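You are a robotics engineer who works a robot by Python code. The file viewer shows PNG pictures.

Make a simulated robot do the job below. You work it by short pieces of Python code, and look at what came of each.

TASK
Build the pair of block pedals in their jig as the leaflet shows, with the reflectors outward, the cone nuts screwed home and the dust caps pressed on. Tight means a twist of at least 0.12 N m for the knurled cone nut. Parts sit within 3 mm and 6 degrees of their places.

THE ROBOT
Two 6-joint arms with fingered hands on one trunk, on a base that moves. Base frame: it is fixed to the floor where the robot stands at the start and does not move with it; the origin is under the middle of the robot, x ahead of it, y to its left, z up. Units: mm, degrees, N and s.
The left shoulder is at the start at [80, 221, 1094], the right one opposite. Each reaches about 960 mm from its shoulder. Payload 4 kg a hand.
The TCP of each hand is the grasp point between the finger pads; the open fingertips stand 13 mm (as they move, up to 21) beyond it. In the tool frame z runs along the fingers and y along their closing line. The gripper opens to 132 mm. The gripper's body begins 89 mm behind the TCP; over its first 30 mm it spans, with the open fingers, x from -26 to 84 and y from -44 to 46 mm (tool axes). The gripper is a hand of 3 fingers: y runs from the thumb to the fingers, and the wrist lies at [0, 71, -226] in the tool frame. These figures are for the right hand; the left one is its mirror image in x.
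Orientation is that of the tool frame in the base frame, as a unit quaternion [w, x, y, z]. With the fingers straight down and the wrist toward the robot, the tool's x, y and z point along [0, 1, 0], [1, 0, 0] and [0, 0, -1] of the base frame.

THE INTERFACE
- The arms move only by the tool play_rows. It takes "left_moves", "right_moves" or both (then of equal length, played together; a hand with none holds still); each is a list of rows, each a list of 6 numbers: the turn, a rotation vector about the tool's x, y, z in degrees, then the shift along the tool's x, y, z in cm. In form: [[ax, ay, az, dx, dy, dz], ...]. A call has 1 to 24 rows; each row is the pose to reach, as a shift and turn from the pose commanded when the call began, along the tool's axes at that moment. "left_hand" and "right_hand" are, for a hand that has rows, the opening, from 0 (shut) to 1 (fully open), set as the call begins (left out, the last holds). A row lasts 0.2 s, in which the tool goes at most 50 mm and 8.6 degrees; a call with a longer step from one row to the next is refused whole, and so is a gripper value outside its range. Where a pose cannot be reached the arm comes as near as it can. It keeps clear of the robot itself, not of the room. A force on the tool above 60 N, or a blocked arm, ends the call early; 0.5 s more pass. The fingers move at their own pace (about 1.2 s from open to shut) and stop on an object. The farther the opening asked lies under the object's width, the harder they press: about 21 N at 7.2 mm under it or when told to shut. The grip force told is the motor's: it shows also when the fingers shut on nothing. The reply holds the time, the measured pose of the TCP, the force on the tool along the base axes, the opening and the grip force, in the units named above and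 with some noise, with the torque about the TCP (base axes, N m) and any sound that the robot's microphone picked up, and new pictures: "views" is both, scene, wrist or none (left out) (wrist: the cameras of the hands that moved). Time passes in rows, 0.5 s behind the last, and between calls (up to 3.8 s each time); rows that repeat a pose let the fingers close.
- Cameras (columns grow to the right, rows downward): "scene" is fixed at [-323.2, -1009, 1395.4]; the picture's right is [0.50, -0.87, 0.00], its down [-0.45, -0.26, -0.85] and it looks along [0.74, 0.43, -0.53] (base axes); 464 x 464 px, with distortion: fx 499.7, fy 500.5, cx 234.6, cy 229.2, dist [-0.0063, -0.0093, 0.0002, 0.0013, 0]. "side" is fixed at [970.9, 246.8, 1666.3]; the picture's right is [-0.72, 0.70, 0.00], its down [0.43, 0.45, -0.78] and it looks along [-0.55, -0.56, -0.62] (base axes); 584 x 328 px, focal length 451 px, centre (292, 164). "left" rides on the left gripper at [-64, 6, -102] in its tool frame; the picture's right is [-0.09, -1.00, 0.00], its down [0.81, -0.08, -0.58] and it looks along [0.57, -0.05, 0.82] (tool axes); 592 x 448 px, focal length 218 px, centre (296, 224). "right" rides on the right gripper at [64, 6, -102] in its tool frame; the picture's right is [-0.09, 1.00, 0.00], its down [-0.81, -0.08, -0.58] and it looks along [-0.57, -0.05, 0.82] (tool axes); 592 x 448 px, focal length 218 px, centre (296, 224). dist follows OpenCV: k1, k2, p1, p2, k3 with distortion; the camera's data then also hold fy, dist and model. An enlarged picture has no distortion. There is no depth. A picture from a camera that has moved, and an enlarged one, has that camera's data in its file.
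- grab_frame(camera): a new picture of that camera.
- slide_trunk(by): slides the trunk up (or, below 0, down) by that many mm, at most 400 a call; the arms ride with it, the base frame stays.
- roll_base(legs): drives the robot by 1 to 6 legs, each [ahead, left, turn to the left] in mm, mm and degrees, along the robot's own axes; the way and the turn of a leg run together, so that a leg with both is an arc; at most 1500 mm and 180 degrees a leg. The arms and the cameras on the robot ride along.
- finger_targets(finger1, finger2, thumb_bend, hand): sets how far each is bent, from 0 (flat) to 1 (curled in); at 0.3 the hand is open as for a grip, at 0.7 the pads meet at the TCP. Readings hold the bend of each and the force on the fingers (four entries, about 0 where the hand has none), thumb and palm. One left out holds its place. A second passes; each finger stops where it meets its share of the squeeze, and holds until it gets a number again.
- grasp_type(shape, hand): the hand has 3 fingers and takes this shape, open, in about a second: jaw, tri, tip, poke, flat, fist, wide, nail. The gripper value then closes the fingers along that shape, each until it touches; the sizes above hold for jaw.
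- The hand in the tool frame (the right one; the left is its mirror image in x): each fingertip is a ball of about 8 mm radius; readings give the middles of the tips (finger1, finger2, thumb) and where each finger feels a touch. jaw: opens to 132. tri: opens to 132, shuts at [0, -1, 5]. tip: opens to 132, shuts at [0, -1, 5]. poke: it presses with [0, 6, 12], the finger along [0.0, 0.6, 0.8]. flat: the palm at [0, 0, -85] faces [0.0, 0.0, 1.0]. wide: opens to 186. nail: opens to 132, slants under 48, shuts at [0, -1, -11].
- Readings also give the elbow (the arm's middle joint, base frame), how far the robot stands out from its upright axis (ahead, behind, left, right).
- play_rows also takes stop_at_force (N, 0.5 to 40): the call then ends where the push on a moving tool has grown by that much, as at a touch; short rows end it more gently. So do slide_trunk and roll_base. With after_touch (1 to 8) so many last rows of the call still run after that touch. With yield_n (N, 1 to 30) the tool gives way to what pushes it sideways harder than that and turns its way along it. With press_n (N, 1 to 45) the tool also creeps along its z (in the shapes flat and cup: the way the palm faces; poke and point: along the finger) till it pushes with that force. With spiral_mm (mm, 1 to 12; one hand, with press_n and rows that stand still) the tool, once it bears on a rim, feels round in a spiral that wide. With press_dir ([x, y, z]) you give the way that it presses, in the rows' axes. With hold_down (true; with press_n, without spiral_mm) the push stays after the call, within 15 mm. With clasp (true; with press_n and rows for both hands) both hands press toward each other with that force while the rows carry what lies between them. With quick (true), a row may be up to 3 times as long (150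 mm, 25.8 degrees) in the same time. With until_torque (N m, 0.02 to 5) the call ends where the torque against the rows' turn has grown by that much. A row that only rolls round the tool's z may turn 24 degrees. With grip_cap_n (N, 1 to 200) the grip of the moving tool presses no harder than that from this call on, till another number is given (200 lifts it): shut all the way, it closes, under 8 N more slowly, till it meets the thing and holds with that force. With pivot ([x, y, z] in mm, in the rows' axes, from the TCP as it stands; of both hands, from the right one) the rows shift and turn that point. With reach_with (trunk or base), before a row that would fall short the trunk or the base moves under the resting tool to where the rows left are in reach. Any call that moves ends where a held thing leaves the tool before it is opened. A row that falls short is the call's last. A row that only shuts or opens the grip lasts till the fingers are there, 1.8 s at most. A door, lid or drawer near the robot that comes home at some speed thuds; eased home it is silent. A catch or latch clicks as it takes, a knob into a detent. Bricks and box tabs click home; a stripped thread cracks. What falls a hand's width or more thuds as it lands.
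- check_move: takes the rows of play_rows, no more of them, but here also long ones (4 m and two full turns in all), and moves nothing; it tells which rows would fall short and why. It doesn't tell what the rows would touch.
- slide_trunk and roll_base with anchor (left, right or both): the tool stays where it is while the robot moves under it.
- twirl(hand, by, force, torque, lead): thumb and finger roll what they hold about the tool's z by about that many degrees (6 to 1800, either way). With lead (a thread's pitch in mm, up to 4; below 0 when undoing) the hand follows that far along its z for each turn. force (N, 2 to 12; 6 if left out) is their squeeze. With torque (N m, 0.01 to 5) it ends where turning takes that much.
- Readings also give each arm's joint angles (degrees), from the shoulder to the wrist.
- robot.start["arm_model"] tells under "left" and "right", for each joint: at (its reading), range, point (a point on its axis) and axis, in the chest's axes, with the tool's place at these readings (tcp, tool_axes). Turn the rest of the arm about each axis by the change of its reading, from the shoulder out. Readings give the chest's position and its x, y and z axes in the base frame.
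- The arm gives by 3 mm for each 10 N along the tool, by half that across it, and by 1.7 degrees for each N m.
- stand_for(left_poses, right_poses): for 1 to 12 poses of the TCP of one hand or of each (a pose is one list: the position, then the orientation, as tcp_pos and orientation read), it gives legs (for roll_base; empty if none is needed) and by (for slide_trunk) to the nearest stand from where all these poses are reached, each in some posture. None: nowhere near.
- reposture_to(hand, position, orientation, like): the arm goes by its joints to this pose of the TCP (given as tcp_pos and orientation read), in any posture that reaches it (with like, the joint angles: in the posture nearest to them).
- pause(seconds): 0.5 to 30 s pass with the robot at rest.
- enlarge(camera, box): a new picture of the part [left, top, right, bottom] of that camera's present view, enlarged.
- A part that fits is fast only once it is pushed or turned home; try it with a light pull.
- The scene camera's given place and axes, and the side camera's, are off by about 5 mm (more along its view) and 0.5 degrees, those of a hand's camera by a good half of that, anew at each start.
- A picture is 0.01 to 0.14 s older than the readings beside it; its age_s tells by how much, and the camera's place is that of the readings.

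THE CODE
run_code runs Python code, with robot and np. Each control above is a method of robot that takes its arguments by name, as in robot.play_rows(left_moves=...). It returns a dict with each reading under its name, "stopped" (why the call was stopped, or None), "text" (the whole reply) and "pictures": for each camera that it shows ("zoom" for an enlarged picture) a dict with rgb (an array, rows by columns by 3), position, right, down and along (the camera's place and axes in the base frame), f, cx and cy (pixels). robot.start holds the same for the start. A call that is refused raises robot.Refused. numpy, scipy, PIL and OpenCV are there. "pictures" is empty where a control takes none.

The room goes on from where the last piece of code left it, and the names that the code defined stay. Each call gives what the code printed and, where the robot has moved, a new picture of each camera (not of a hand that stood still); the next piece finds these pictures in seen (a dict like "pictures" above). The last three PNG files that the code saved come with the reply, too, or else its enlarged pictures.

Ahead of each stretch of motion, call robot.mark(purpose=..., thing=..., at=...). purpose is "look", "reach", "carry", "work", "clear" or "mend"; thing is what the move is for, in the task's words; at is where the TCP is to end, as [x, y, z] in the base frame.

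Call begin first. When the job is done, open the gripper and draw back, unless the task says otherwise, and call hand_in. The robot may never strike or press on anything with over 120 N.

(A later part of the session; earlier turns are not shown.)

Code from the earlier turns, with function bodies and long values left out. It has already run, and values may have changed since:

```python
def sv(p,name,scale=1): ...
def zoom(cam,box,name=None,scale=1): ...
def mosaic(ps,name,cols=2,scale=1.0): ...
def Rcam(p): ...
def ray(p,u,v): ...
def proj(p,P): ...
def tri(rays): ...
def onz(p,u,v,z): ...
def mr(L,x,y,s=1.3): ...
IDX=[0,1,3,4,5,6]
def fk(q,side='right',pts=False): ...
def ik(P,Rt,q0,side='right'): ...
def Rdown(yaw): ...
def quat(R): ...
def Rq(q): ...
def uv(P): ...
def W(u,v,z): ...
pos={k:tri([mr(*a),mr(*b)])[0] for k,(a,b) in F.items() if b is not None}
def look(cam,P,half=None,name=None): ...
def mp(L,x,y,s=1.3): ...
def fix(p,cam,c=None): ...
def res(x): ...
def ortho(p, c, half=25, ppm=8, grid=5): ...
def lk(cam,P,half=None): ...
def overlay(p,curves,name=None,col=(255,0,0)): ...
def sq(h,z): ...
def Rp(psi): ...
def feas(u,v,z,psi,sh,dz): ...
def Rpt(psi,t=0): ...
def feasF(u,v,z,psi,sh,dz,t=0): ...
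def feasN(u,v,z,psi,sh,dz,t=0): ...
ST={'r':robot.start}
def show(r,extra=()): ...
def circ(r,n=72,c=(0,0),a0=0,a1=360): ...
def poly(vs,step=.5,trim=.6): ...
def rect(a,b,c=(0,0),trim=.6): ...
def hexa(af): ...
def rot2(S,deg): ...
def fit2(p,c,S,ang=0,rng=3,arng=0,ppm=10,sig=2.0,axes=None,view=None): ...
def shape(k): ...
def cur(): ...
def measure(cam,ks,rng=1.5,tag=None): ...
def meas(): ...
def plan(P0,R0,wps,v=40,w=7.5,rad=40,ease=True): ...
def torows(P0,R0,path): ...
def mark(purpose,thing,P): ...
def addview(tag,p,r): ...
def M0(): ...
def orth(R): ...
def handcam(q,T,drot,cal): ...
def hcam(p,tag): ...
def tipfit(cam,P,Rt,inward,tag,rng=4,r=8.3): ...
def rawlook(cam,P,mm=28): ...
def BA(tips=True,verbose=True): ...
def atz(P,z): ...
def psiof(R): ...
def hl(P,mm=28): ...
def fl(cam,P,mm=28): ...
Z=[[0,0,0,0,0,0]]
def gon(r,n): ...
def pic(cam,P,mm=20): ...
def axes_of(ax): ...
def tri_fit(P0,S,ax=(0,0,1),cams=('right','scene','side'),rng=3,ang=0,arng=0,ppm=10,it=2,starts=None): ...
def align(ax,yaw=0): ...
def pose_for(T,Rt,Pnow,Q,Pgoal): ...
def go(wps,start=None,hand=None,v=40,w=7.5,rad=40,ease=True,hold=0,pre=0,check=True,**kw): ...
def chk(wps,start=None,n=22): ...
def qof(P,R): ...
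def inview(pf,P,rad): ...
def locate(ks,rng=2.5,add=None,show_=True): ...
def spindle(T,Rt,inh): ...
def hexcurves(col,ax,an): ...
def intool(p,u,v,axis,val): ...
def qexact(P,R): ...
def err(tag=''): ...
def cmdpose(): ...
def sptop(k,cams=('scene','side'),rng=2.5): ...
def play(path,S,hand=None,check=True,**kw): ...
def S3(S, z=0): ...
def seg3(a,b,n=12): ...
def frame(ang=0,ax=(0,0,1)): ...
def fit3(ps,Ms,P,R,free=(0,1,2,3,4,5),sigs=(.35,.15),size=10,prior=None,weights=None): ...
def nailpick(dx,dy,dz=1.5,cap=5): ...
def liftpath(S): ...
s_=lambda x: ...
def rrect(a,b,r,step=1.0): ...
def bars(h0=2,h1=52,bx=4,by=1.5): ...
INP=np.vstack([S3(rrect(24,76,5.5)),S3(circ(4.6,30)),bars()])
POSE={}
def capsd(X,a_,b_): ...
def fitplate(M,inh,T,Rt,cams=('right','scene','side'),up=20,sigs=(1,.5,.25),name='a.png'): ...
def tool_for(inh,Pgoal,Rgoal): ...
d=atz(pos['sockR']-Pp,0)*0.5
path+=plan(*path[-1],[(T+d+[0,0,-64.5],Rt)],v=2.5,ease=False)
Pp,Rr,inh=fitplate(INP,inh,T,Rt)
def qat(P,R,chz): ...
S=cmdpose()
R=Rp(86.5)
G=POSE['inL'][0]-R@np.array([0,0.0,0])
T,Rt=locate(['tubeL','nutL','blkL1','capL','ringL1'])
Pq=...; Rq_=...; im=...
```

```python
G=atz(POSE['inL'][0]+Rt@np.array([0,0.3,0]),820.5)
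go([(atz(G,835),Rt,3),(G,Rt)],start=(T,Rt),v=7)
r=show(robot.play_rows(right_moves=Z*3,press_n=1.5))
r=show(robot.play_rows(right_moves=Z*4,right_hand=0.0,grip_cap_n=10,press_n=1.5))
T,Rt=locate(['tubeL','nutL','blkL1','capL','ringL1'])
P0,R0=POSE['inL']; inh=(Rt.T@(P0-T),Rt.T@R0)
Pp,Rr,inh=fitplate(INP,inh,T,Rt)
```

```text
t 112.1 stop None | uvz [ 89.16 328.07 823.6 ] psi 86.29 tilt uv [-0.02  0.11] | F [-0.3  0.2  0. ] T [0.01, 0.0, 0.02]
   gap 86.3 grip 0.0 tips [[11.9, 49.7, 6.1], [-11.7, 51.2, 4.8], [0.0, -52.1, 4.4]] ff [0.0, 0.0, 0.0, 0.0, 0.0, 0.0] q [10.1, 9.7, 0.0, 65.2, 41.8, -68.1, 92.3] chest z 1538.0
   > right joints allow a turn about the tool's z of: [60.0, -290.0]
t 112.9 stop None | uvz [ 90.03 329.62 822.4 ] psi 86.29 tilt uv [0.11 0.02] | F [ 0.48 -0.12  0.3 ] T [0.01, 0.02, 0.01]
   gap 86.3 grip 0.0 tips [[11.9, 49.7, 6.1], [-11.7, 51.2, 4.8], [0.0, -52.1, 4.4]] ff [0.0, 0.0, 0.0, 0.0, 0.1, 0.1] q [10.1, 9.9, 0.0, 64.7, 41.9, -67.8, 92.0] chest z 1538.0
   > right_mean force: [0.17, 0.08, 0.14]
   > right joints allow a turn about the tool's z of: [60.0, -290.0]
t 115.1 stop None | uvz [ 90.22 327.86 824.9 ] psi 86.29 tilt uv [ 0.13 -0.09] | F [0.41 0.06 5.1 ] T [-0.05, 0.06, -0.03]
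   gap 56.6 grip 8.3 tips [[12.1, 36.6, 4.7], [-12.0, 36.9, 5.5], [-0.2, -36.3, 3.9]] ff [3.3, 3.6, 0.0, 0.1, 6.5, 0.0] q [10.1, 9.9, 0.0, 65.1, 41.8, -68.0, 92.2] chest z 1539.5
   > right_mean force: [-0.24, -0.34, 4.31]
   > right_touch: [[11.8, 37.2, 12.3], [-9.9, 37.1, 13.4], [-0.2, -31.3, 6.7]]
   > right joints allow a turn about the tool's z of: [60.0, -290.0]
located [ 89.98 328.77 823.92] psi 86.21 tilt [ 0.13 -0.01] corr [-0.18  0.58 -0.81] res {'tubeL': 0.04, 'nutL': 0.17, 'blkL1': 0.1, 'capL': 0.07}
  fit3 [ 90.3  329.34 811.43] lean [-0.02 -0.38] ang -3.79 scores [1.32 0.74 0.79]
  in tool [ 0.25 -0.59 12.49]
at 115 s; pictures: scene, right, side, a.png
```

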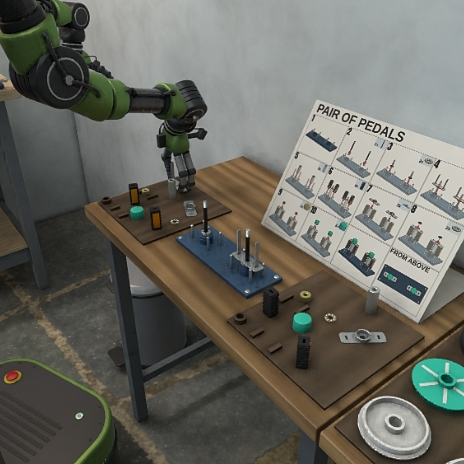

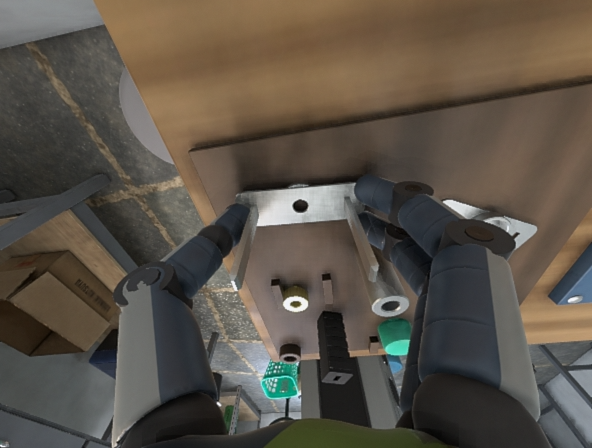

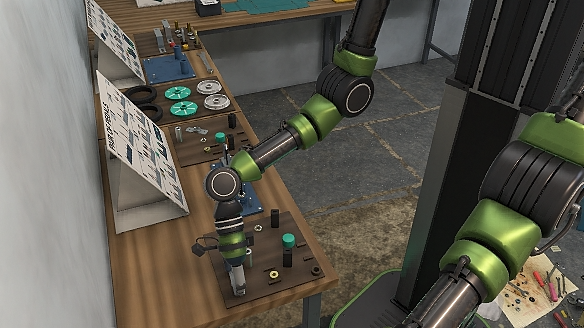

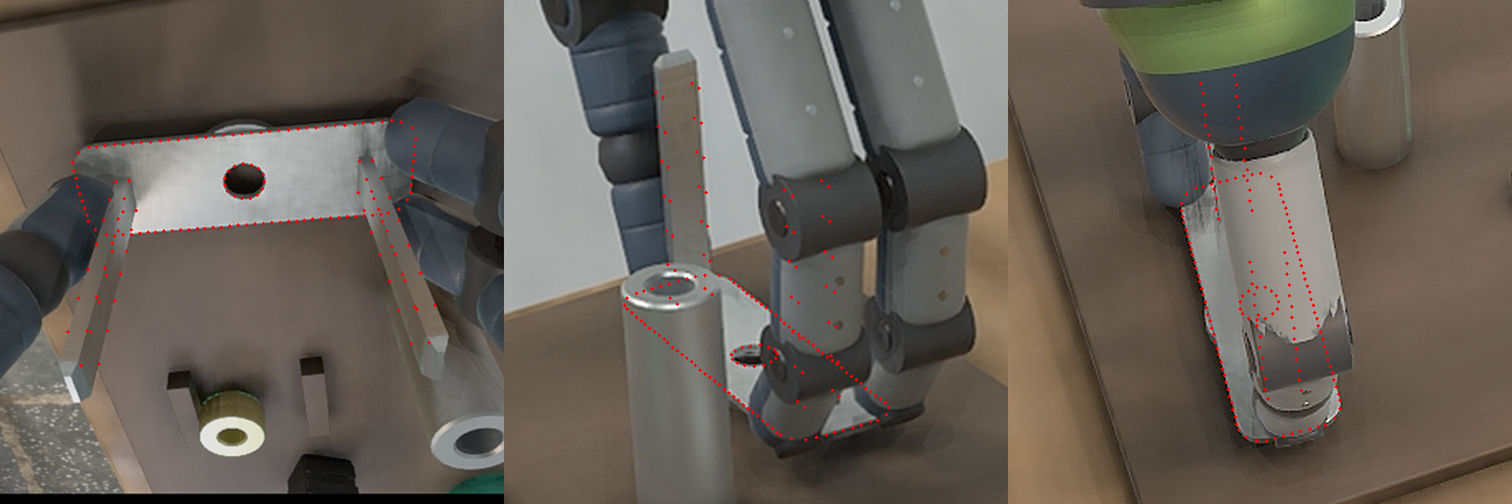

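```python
r=show(robot.play_rows(right_moves=[[0,0,0,0,0,-z/10] for z in (0.7,1.4,1.8,1.8)],right_hand=0.0,grip_cap_n=12))
ff=r['right_finger forces']; assert min(ff[0],ff[1],ff[4])>2, 'not three touches'
S=cmdpose(); mark('carry','barred plate',atz(pos['sockL'],850))
r=play([(atz(S[0],S[0][2]+z),S[1]) for z in (2,5,9,14,18)],S)
T,Rt=locate(['tubeL','nutL','blkL1','capL','ringL1'])
Pp,Rr,inh=fitplate(INP,inh,T,Rt)
```

```text
t 116.0 stop None | uvz [ 88.49 328.65 823.5 ] psi 86.29 tilt uv [0. 0.] | F [0.33 0.25 0.  ] T [-0.06, 0.02, 0.02]
   gap 55.1 grip 12.0 tips [[12.1, 36.6, 4.7], [-12.4, 35.7, 5.1], [0.1, -34.6, 3.4]] ff [5.5, 8.0, 0.0, 0.0, 11.6, 0.0] q [10.1, 9.7, 0.0, 65.4, 41.7, -68.2, 92.3] chest z 1538.0
   > right_touch: [[10.9, 36.4, 14.1], [-11.6, 37.2, 13.9], [0.1, -29.6, 3.9]]
   > right joints allow a turn about the tool's z of: [60.0, -290.0]
t 117.4 stop None | uvz [ 89.4  328.28 841.2 ] psi 86.29 tilt uv [0.11 0.02] | F [ 0.41  0.06 -0.8 ] T [-0.01, 0.01, -0.01]
   gap 55.1 grip 11.8 tips [[12.1, 36.6, 4.7], [-12.4, 35.7, 5.1], [0.1, -34.6, 3.4]] ff [5.3, 8.4, 0.0, 0.0, 11.6, 0.0] q [10.1, 8.6, 0.0, 69.9, 41.0, -70.7, 94.7] chest z 1538.0
   > right_touch: [[11.0, 37.0, 14.5], [-11.3, 36.2, 14.5], [-0.6, -30.5, 5.7]]
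   > right joints allow a turn about the tool's z of: [60.0, -290.0]
located [ 89.13 328.86 841.21] psi 86.22 tilt [0.05 0.08] corr [-0.26  0.64  0.02] res {'tubeL': 0.0, 'nutL': 0.14, 'blkL1': 0.07, 'capL': 0.03}
  fit3 [ 89.52 329.15 829.03] lean [ 0.23 -1.24] ang -3.74 scores [1.21 0.65 0.61]
  in tool [ 0.36 -0.3  12.18]
at 117 s; pictures: scene, right, side, a.png
```

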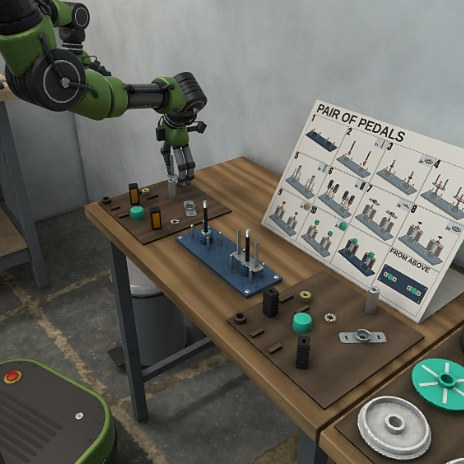

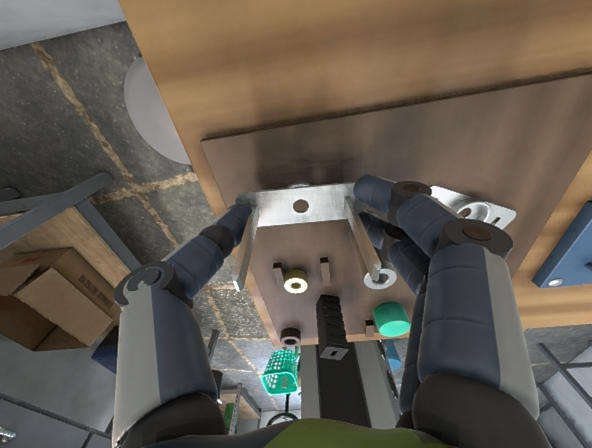

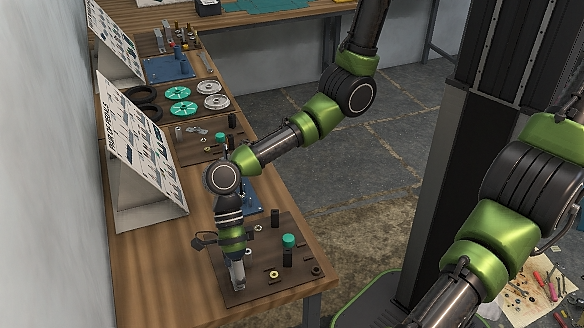

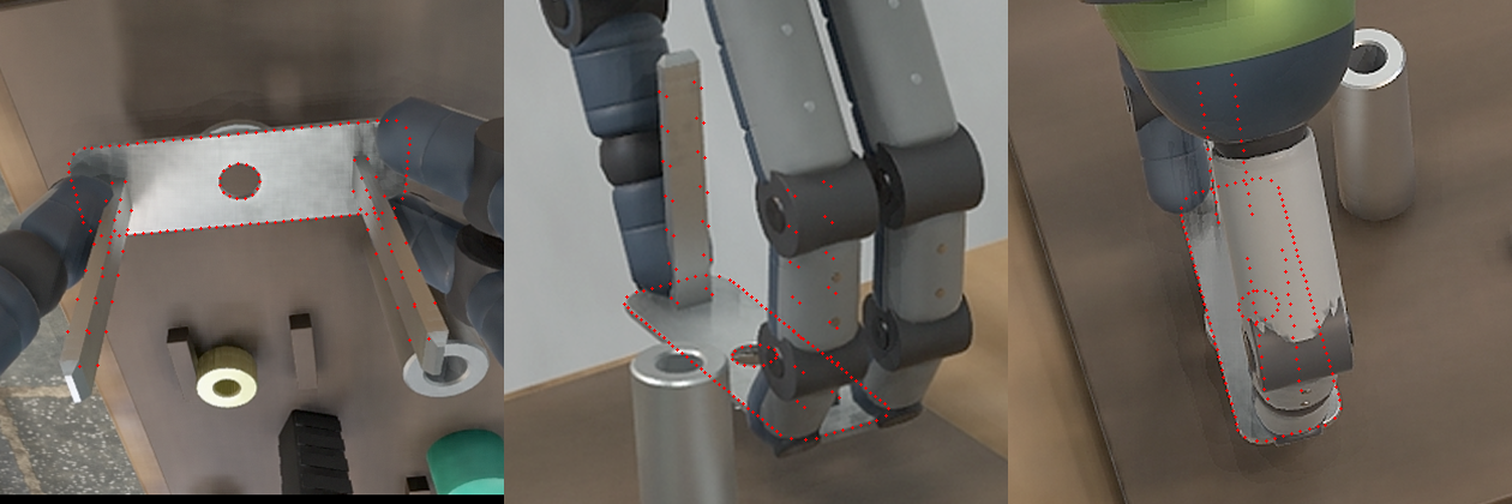

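```python
S=cmdpose(); G,R=tool_for(inh,atz(pos['topL'],915.5),frame(0))
mark('carry','barred plate',G)
go([(atz(S[0],925),S[1],40),(atz(G,942),R,10),(G,R)],start=S,v=26)
T,Rt=locate(['riv_RF','riv_RN','riv_LF','riv_LN','ringL1','blkL2','capL']); err('plate hover')
Pp,Rr,inh=fitplate(INP,inh,T,Rt)
Pt,i1=tri_fit(pos['topL'],circ(3.97,36),cams=('scene','side'),rng=1.5)[:2]; mosaic(i1+ST['ims'],'b.png',5)
```

```text
t 121.0 stop None | uvz [ -1.62  69.28 927.  ] psi 90.04 tilt uv [ 0.45 -1.08] | F [ 0.68  0.18 -0.8 ] T [-0.01, 0.02, -0.01]
   gap 54.8 grip 12.8 tips [[12.1, 36.6, 4.7], [-12.4, 35.7, 5.1], [0.1, -34.6, 3.4]] ff [5.0, 10.7, 0.0, 0.0, 11.5, 0.0] q [49.4, -2.9, 0.0, 98.1, 37.0, -110.2, 71.6] chest z 1538.6
   > right_touch: [[9.9, 36.6, 13.7], [-11.0, 37.1, 14.4], [1.8, -30.0, 5.9]]
   > right joints allow a turn about the tool's z of: [100.0, -10.0]
located [ -1.35  69.47 927.75] psi 89.88 tilt [ 0.39 -1.06] corr [-0.31  0.01  0.52] res {'riv_RF': 0.03, 'riv_LF': 0.04, 'ringL1': 0.13, 'blkL2': 0.08, 'capL': 0.24}
cmd [ -0.29  70.03 927.7 ] psi 89.97 tilt [ 0.39 -1.17] | err uvz [-1.06 -0.57  0.06] dq [ 0.23 -0.09  0.08  0.09 -0.11 -0.09]
  fit3 [ -0.7   69.45 915.64] lean [ 0.27 -0.15] ang -0.13 scores [0.88 0.92 0.82]
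  in tool [ 0.57 -0.21 12.12]
  fit [ -0.32  71.4  906.65] miss [0.43 0.43] ang [0.0, 0.0] score [0.4, 0.35]
at 121 s; pictures: scene, right, side, a.png, b.png
```

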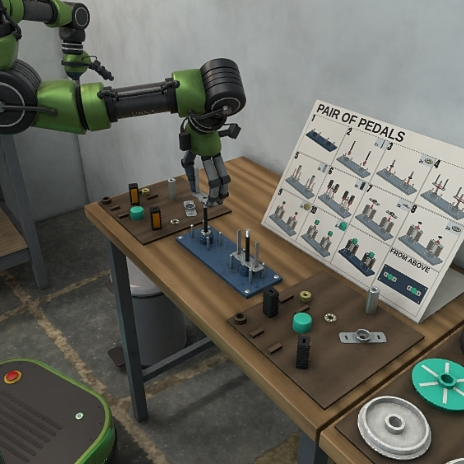

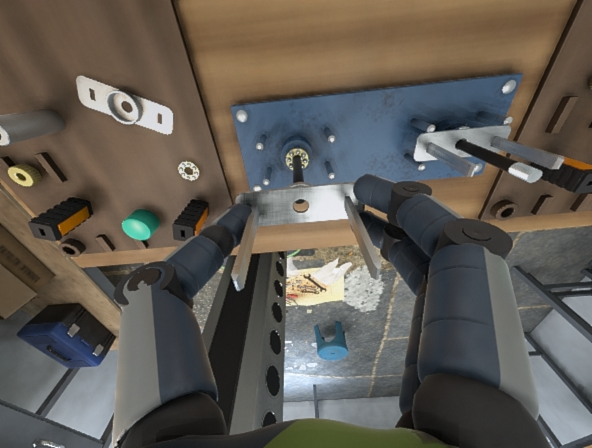

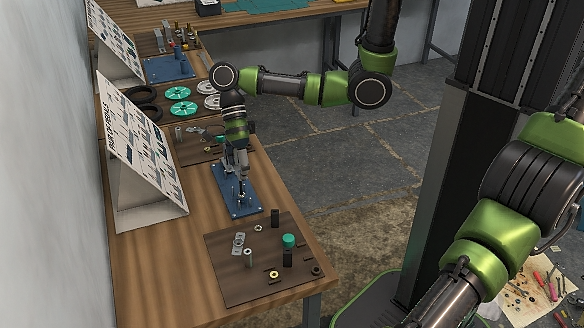

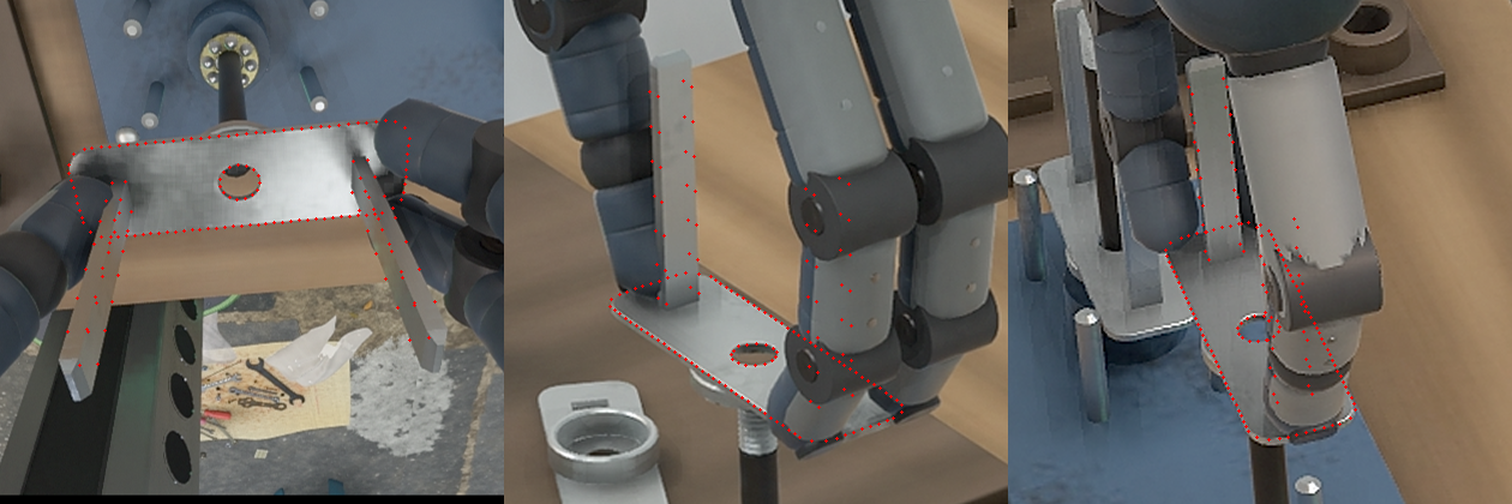

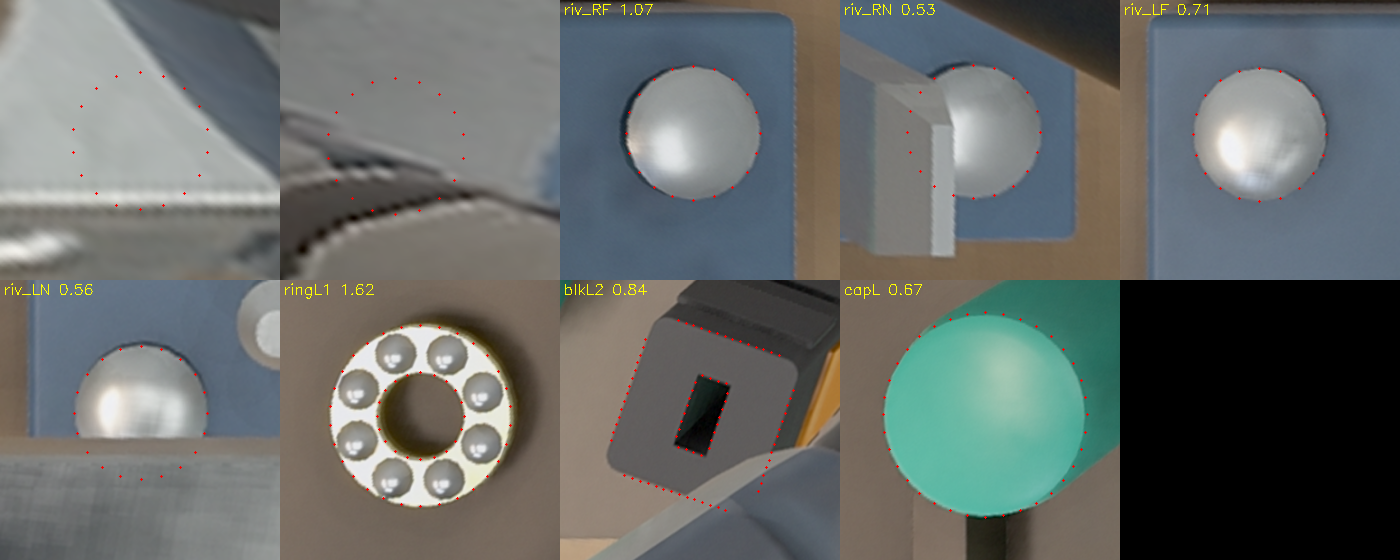

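```python
d=pos['topL']-Pp; d[2]=0; d*=0.7
path=plan(T,Rt,[(T+d+[0,0,-2.5],Rt,1),(T+d+[0,0,-18],Rt)],v=3.5,ease=False)
r=play(path,(T,Rt),stop_at_force=2)
T,Rt=locate(['riv_RF','riv_LF','ringL1','blkL2'])
Pp,Rr,inh=fitplate(INP,inh,T,Rt)
```

```text
t 122.6 stop None | uvz [  0.38  70.22 912.3 ] psi 89.90 tilt uv [ 0.47 -1.19] | F [ 0.24  0.21 -0.5 ] T [-0.02, -0.01, -0.01]
   gap 54.8 grip 12.5 tips [[12.1, 36.6, 4.7], [-12.4, 35.7, 5.1], [0.1, -34.6, 3.4]] ff [5.0, 10.7, 0.1, 0.0, 11.4, 0.1] q [49.1, -2.7, 0.0, 95.2, 36.4, -107.8, 70.0] chest z 1538.6
   > right_touch: [[9.9, 37.2, 14.0], [-11.2, 36.6, 13.5], [1.1, -30.1, 6.2]]
   > right joints allow a turn about the tool's z of: [100.0, -10.0]
located [ -0.05  70.33 911.26] psi 89.82 tilt [ 0.47 -1.17] corr [-0.82  0.38 -0.92] res {'riv_RF': 0.07, 'riv_LF': 0.03, 'ringL1': 0.09, 'blkL2': 0.03}
  fit3 [  0.79  70.17 899.16] lean [0.14 0.11] ang -0.33 scores [0.74 0.81 0.74]
  in tool [ 0.75 -0.09 12.1 ]
at 123 s; pictures: scene, right, side, a.png
```

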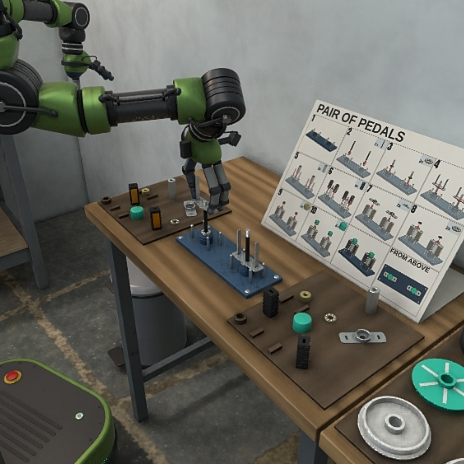

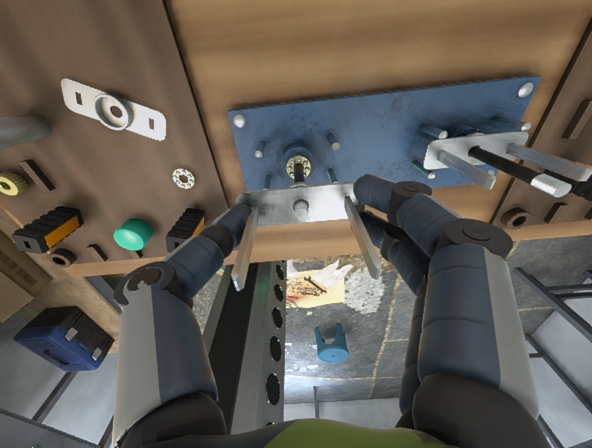

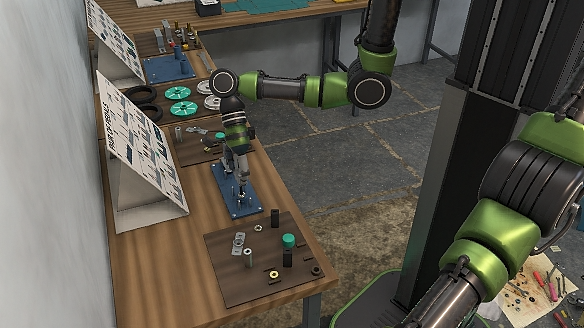

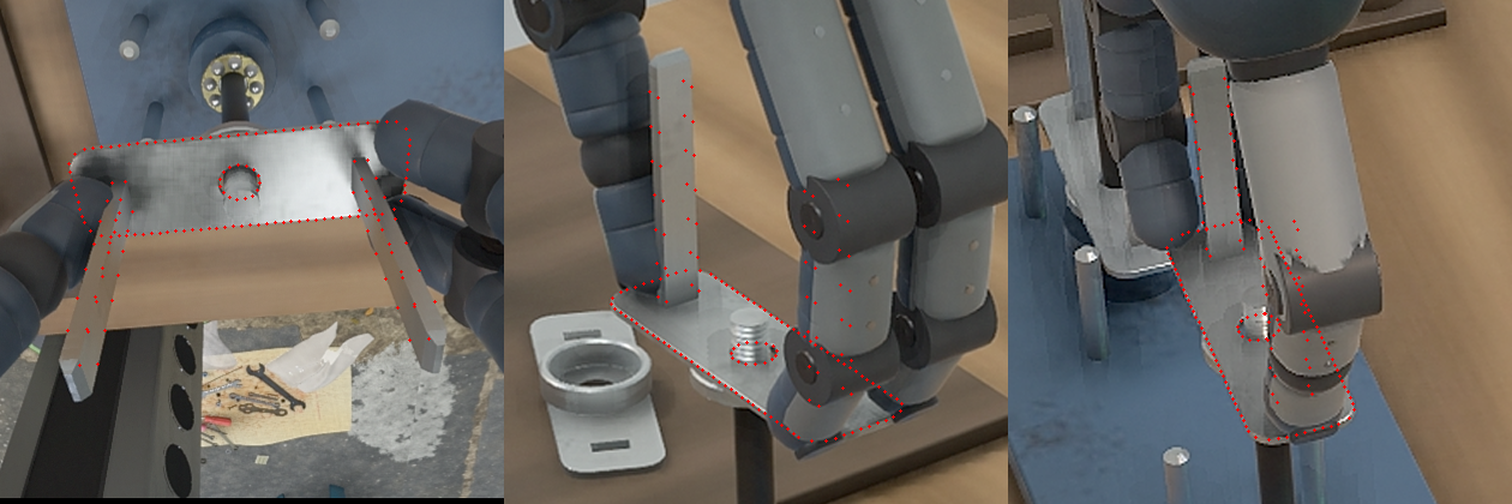

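```python
mark('carry','barred plate',T-[0,0,58])
r=show(robot.slide_trunk(by=-59,stop_at_force=3))
T,Rt=locate(['riv_RF','riv_LF','ringL1','blkL2'])
Pp,Rr,inh=fitplate(INP,inh,T,Rt)
```

```text
t 126.8 stop None | uvz [  0.18  70.68 853.3 ] psi 89.90 tilt uv [ 0.47 -1.19] | F [-0.05  0.63 -0.3 ] T [0.01, 0.03, 0.0]
   gap 54.8 grip 11.9 tips [[12.1, 36.6, 4.7], [-12.4, 35.7, 5.1], [0.1, -34.6, 3.4]] ff [5.0, 10.9, 0.0, 0.1, 11.6, 0.0] q [49.1, -2.8, 0.0, 94.9, 36.3, -107.6, 69.8] chest z 1482.3
   > right_touch: [[9.5, 37.0, 13.9], [-11.8, 37.2, 14.1], [0.9, -30.2, 5.8]]
located [ -0.61  70.38 852.8 ] psi 89.79 tilt [ 0.46 -1.23] corr [-0.91  0.17 -0.31] res {'riv_LF': 0.1, 'ringL1': 0.1}
  fit3 [  0.19  70.41 840.25] lean [2.17 1.15] ang 0.95 scores [0.78 0.64 0.86]
  in tool [ 0.7  -0.3  12.55]
at 127 s; pictures: scene, right, left, side, a.png
```

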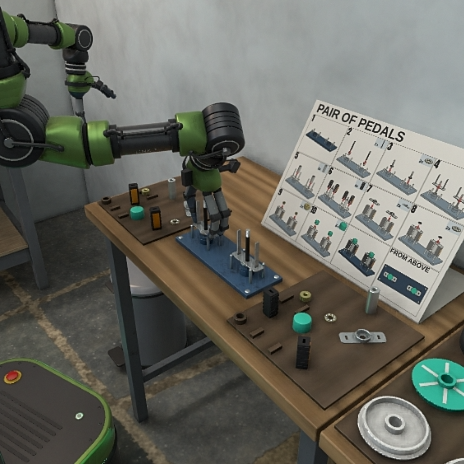

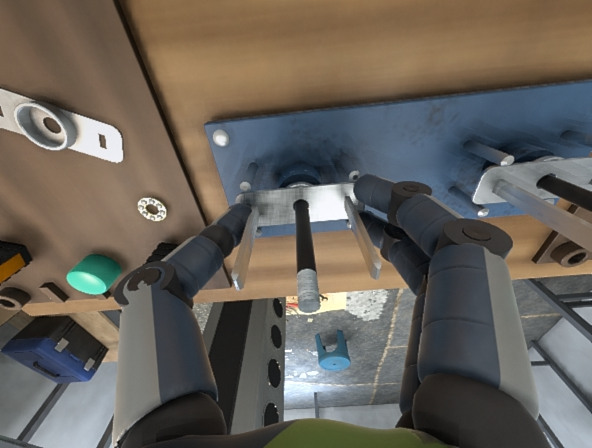

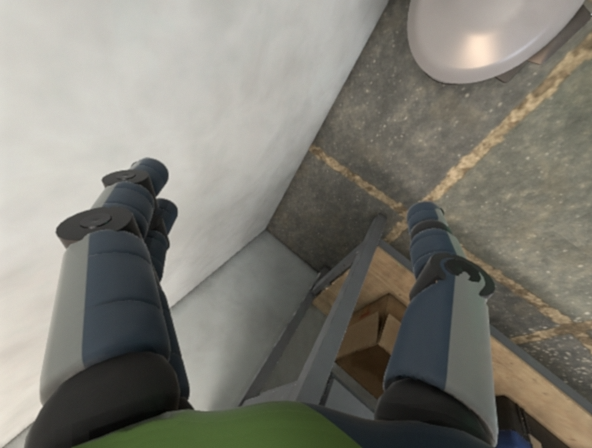

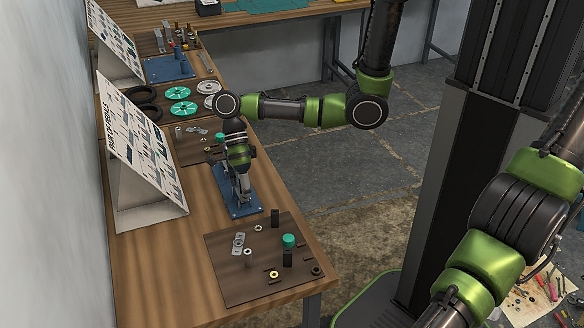

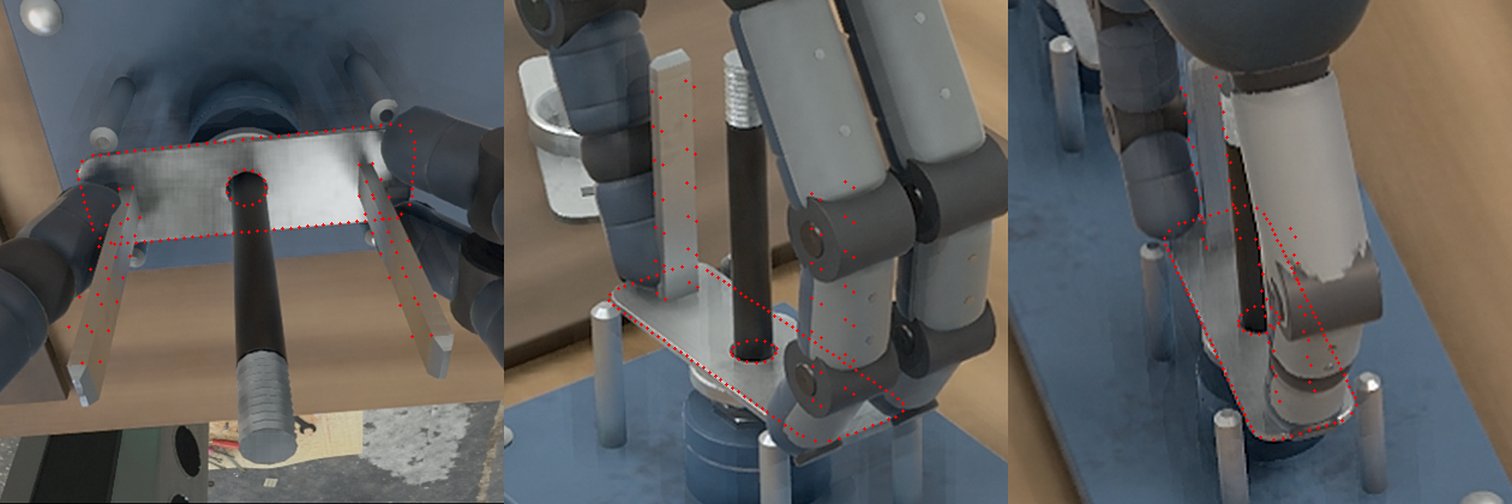

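```python
S=cmdpose(); R=Rp(45); G=pos['tubeL']-R@np.array([0,1.5,0])
mark('clear','barred plate',atz(S[0],940))
go([(atz(S[0],875),S[1],5),(W(5,100,942),Rp(55))],start=S,hand=0.68,pre=2,v=24)
S=cmdpose(); mark('reach','tube',atz(G,848))
go([(atz(G,935),R,50),(atz(G,880),R)],start=S,hand=0.24,v=24,hold=1)
T,Rt=locate(['tubeL','nutL','blkL1','capL','ringL1']); err('tube hover')
Pq,Rq_,im=fit3([fl('scene',W(0,70,857),50),fl('side',W(0,70,857),50)],INP,W(0,70,837.5),frame(0),sigs=(.5,.25),size=30); POSE['plL']=(Pq,Rq_)
Pq,Rq_,im2=fit3([fl('scene',W(0,-70,857),50),fl('side',W(0,-70,857),50)],INP,W(0,-70,837.5),frame(0),sigs=(.5,.25),size=30); POSE['plR']=(Pq,Rq_)
mosaic(im+im2,'b.png',2)
```

```text
t 129.9 stop None | uvz [  5.87 102.52 940.5 ] psi 55.00 tilt uv [0.01 0.11] | F [ 0.17 -0.15 -0.9 ] T [-0.02, -0.03, 0.05]
   gap 90.2 grip 0.1 tips [[12.3, 53.0, 4.5], [-12.7, 53.7, 5.0], [-0.6, -54.1, 3.9]] ff [0.0, 0.0, 0.0, 0.0, 0.0, 0.0] q [45.6, -8.9, 0.0, 115.7, 39.4, -95.3, 109.9] chest z 1482.3
   > right joints allow a turn about the tool's z of: [60.0, -30.0]
t 132.9 stop None | uvz [ 50.35 290.21 881.4 ] psi 45.07 tilt uv [-0.27 -0.18] | F [-0.21  0.24 -0.3 ] T [-0.04, -0.03, 0.03]
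   gap 30.9 grip 0.1 tips [[11.9, 24.2, 5.0], [-12.9, 24.3, 5.0], [-0.1, -24.9, 4.1]] ff [0.0, 0.1, 0.0, 0.0, 0.1, 0.0] q [9.9, -7.2, 0.0, 104.1, 22.7, -63.7, 143.5] chest z 1482.5
   > right joints allow a turn about the tool's z of: [20.0, -80.0]
located [ 48.4  290.75 881.71] psi 45.18 tilt [-0.3  -0.14] corr [-1.51  1.1   0.23] res {'tubeL': 0.18, 'nutL': 0.1, 'blkL1': 0.04, 'ringL1': 0.06}
cmd [ 50.23 289.37 880.37] psi 45.01 tilt [0.02 0.01] | err uvz [-1.83  1.38  1.34] dq [-0.32 -0.    0.29 -0.28 -0.53  0.41]
  fit3 [  0.    69.81 838.49] lean [0.11 0.02] ang 0.01 scores [1.05 0.32]
  fit3 [  0.42 -70.09 838.55] lean [0.23 0.17] ang -0.46 scores [1.15 1.11]
at 133 s; pictures: scene, right, side, b.png
```

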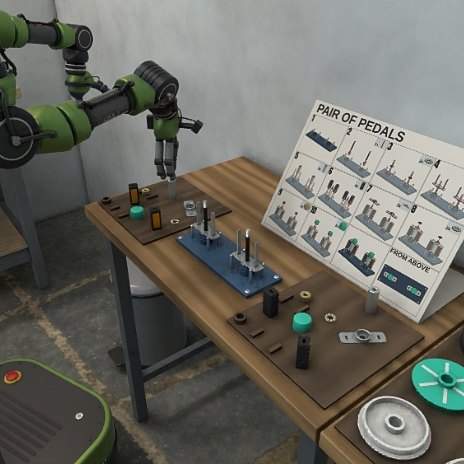

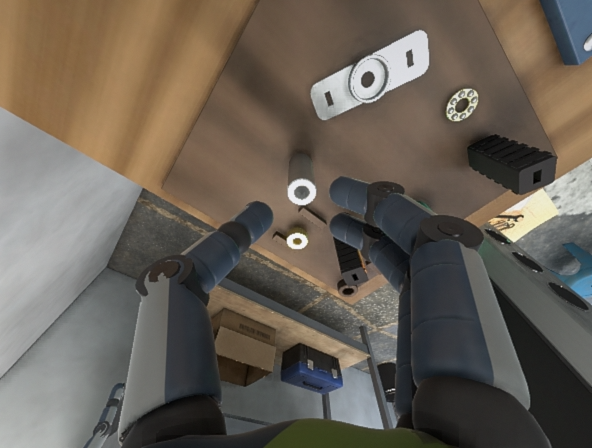

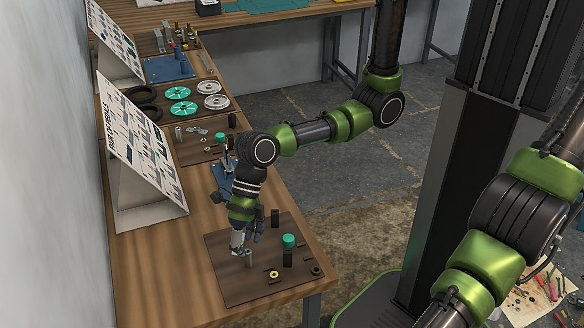

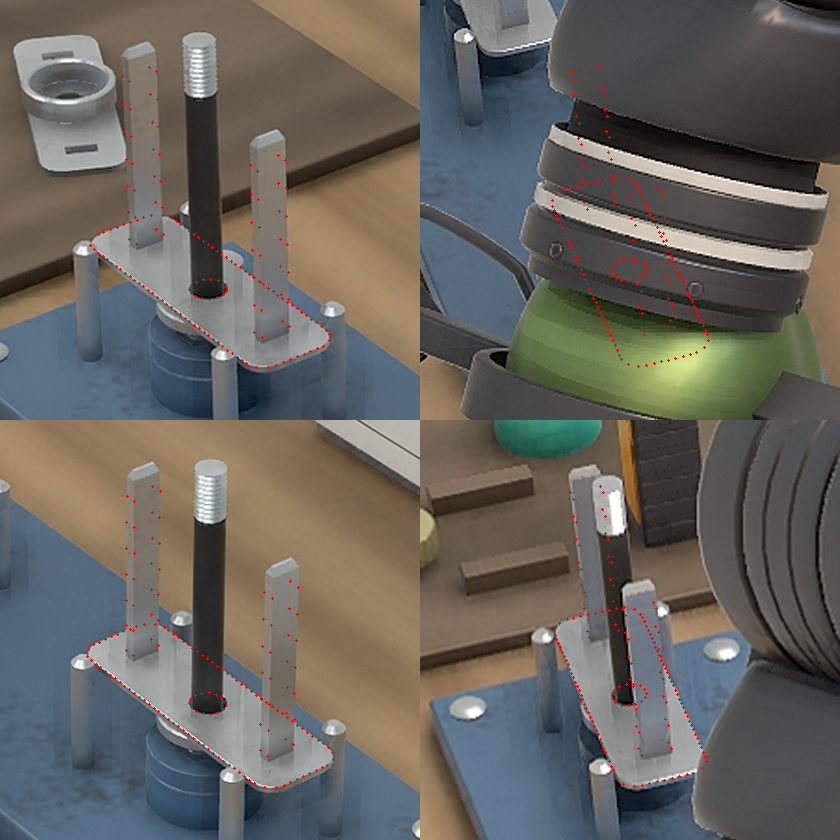

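```python
G=atz(pos['tubeL']-Rt@np.array([0,2.0,0]),846)
go([(atz(G,872),Rt,3),(G,Rt)],start=(T,Rt),v=10)
T,Rt=locate(['tubeL','nutL','blkL1','ringL1']); d=Rt.T@(pos['tubeL']-T); print('tube in tool',d)
row=[0,0,0,float(d[0]*.07),float((d[1]-2.0)*.07),0] if np.hypot(d[0],d[1]-2)>1 else Z[0]
r=show(robot.play_rows(right_moves=[row]*(2 if row==Z[0] else 8),right_hand=0.0,grip_cap_n=10))
T,Rt=locate(['nutL','blkL1','ringL1'])
def cyl_sil(p,P,ax,r,h0,h1,n=14):
    d=p['position']-P; e=np.cross(ax,d); e/=np.linalg.norm(e); dd=d-ax*(d@ax); L=np.linalg.norm(dd); dd/=L
    s=r/L; out=[]
    for sg in(-1,1):
        o=r*(dd*s+sg*e*np.sqrt(1-s*s)); out.append((o,h0,h1))
    return out
def tube_models(ps,P,R,r=9.5,h=50,top=None):
    Ms=[]
    for p in ps:
        M=[S3(circ(8.8,50)),S3(circ(5.2,30))] if top is None else [top]
        for o,h0,h1 in cyl_sil(p,P,R[:,2],r,-2,-h+1.5):
            o=R.T@o; M.append(seg3(o+[0,0,h0],o+[0,0,h1],30))
        d=R.T@(p['position']-P); a=np.degrees(np.arctan2(d[1],d[0])); M.append(S3(circ(r-.4,24,a0=a-70,a1=a+70),-h))
        Ms.append(np.vstack(M))
    return Ms
def fittube(inh,T,Rt,cams=('right','scene','side'),sigs=(1,.5,.25),**kw):
    P0=T+Rt@inh[0]; R0=Rt@inh[1]; pp=[pic(c,P0-[0,0,kw.get('h',50)*.4],40) for c in cams]
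    Pp,Rr,im=fit3(pp,tube_models(pp,P0,R0,**kw),P0,R0,free=(0,1,2,3,4),sigs=sigs,size=25); mosaic(im,'a.png',3,1.2); print('  in tool',Rt.T@(Pp-T),'bottom',uv(Pp-kw.get('h',50)*Rr[:,2])); return Pp,Rr,(Rt.T@(Pp-T),Rt.T@Rr)
inh=(Rt.T@(pos['tubeL']-T),Rt.T@frame())
Pp,Rr,inh=fittube(inh,T,Rt)
```

```text
t 134.6 stop None | uvz [ 52.32 288.32 844.2 ] psi 45.07 tilt uv [-0.36 -0.05] | F [ 0.47 -0.35 -0.2 ] T [0.0, 0.04, 0.03]
   gap 30.9 grip 0.0 tips [[11.9, 24.2, 5.0], [-12.9, 24.3, 5.0], [-0.1, -24.9, 4.1]] ff [0.1, 0.1, 0.0, 0.0, 0.0, 0.0] q [10.3, -6.5, 0.0, 97.3, 24.3, -58.2, 140.3] chest z 1482.4
   > right joints allow a turn about the tool's z of: [20.0, -100.0]
located [ 51.57 289.02 844.61] psi 45.11 tilt [-0.33 -0.03] corr [-0.79  0.65  0.35] res {'tubeL': 0.12, 'nutL': 0.08, 'blkL1': 0.05, 'ringL1': 0.05}
tube in tool [ -1.37   2.11 -11.2 ]
t 136.3 stop None | uvz [ 51.43 288.39 844.6 ] psi 45.07 tilt uv [-0.25 -0.07] | F [-0.41 -0.06  0.2 ] T [-0.01, 0.0, -0.01]
   gap 9.6 grip 10.2 tips [[12.2, 13.3, 4.8], [-12.3, 13.6, 4.1], [-0.5, -11.1, 3.0]] ff [4.1, 5.1, 0.0, 0.0, 8.3, 0.0] q [10.2, -6.7, 0.0, 97.3, 24.2, -58.0, 140.3] chest z 1482.4
   > right_mean force: [0.0, 0.09, 0.34]
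   > right_touch: [[7.4, 8.6, 5.0], [-8.5, 9.5, 5.2], [0.9, -4.6, 4.3]]
   > right joints allow a turn about the tool's z of: [20.0, -100.0]
located [ 50.32 289.09 844.2 ] psi 45.10 tilt [-0.23 -0.04] corr [-0.79  0.92 -0.22] res {'nutL': 0.11, 'blkL1': 0.03, 'ringL1': 0.06}
  fit3 [ 45.82 285.54 856.94] lean [-4.58 -2.51] ang -0.10 scores [1.55 0.48 1.18]
  in tool [ -0.71   5.74 -12.72] bottom [ 49.82 287.73 807.15]
at 136 s; pictures: scene, right, side, a.png
```

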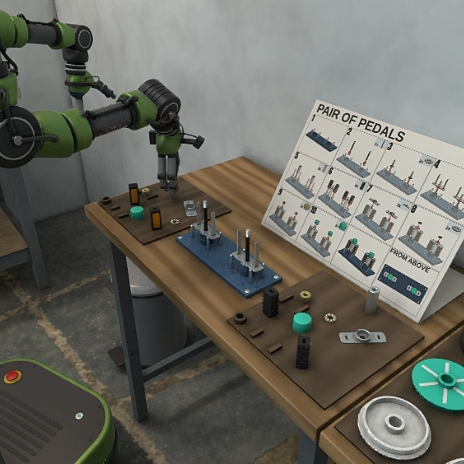

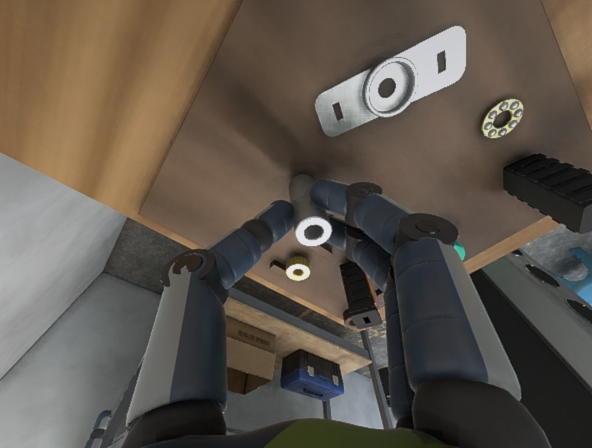

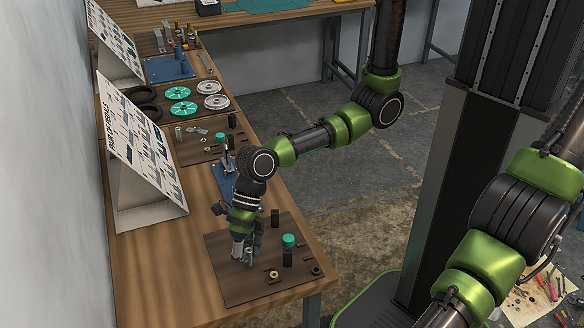

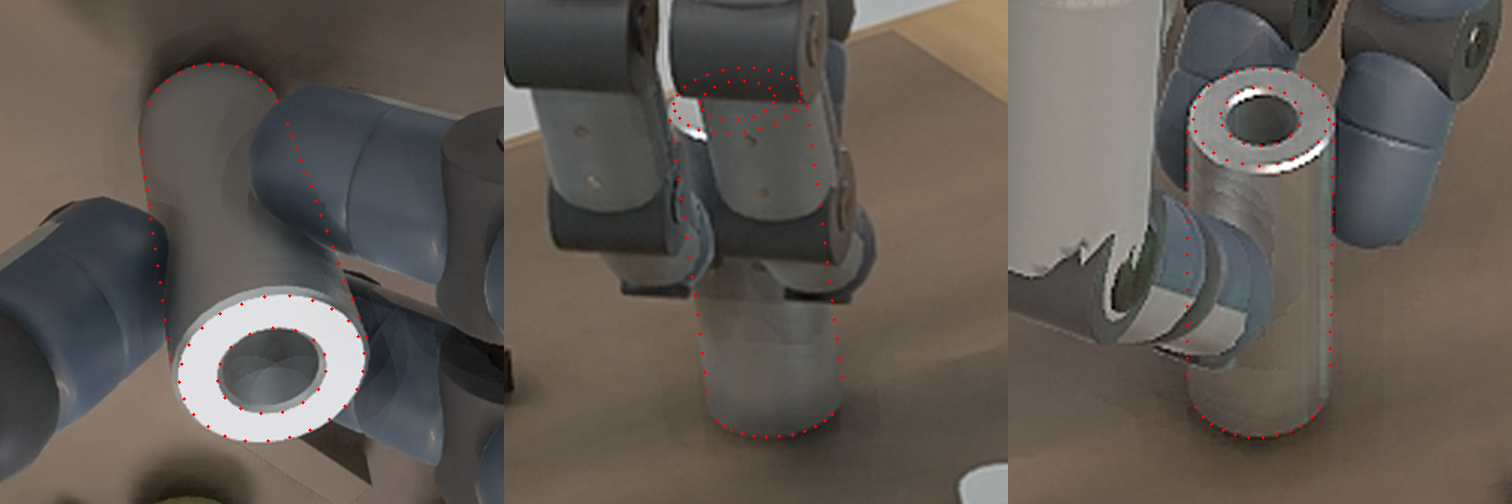

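```python
def tool_upright(inh,Pgoal,psi):
    R0=Rp(psi); R=align(R0@inh[1][:,2])@R0; return np.array(Pgoal)-R@inh[0],R
pos['topL'],_=sptop('topL',('scene','side')) if False else (pos['topL'],0)
S=cmdpose(); G,R=tool_upright(inh,atz(pos['topL'],963.5),2)
mark('carry','tube',G)
go([(atz(S[0],955),S[1],60),(atz(G,970),R,14),(G,R)],start=S,v=28)
T,Rt=locate(['riv_RF','riv_RN','riv_LF','riv_LN','ringL1','blkL2','capL']); err('tube hover')
Pp,Rr,inh=fittube(inh,T,Rt)
Pt,i1=tri_fit(pos['topL'],circ(3.97,36),cams=('scene','side'),rng=1.5)[:2]; mosaic(i1,'b.png',5)
```

```text
t 139.9 stop None | uvz [  4.26  68.7  952.1 ] psi 2.31 tilt uv [-5.17  1.26] | F [ 0.35 -0.07  0.2 ] T [0.01, -0.01, -0.02]
   gap 9.7 grip 9.7 tips [[12.2, 13.3, 4.8], [-12.5, 13.0, 5.9], [-0.2, -10.8, 4.5]] ff [3.9, 5.8, 0.1, 0.2, 8.7, 0.1] q [43.3, -11.0, 0.0, 120.2, 14.4, -77.3, 158.4] chest z 1482.4
   > right_touch: [[6.6, 8.9, 5.3], [-8.2, 8.9, 3.5], [0.1, -4.8, 4.6]]
   > right joints allow a turn about the tool's z of: [10.0, -70.0]
located [  4.12  68.71 951.56] psi 2.26 tilt [-5.29  1.3 ] corr [-0.45  0.02 -0.5 ] res {'riv_LF': 0.05, 'capL': 0.07}
cmd [  4.74  69.81 950.9 ] psi 2.08 tilt [-5.25  1.41] | err uvz [-0.62 -1.11  0.66] dq [ 0.19  0.01  0.11  0.11 -0.22 -0.36]
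  fit3 [  0.54  68.62 964.58] lean [ 1.7  -1.11] ang -42.90 scores [1.53 1.01 1.34]
  in tool [ -0.39   4.76 -12.63] bottom [ -0.94  69.6  914.61]
  fit [ -0.04  69.96 907.68] miss [0.08 0.08] ang [0.0, 0.0] score [0.39, 0.49]
at 140 s; pictures: scene, right, side, a.png, b.png
```

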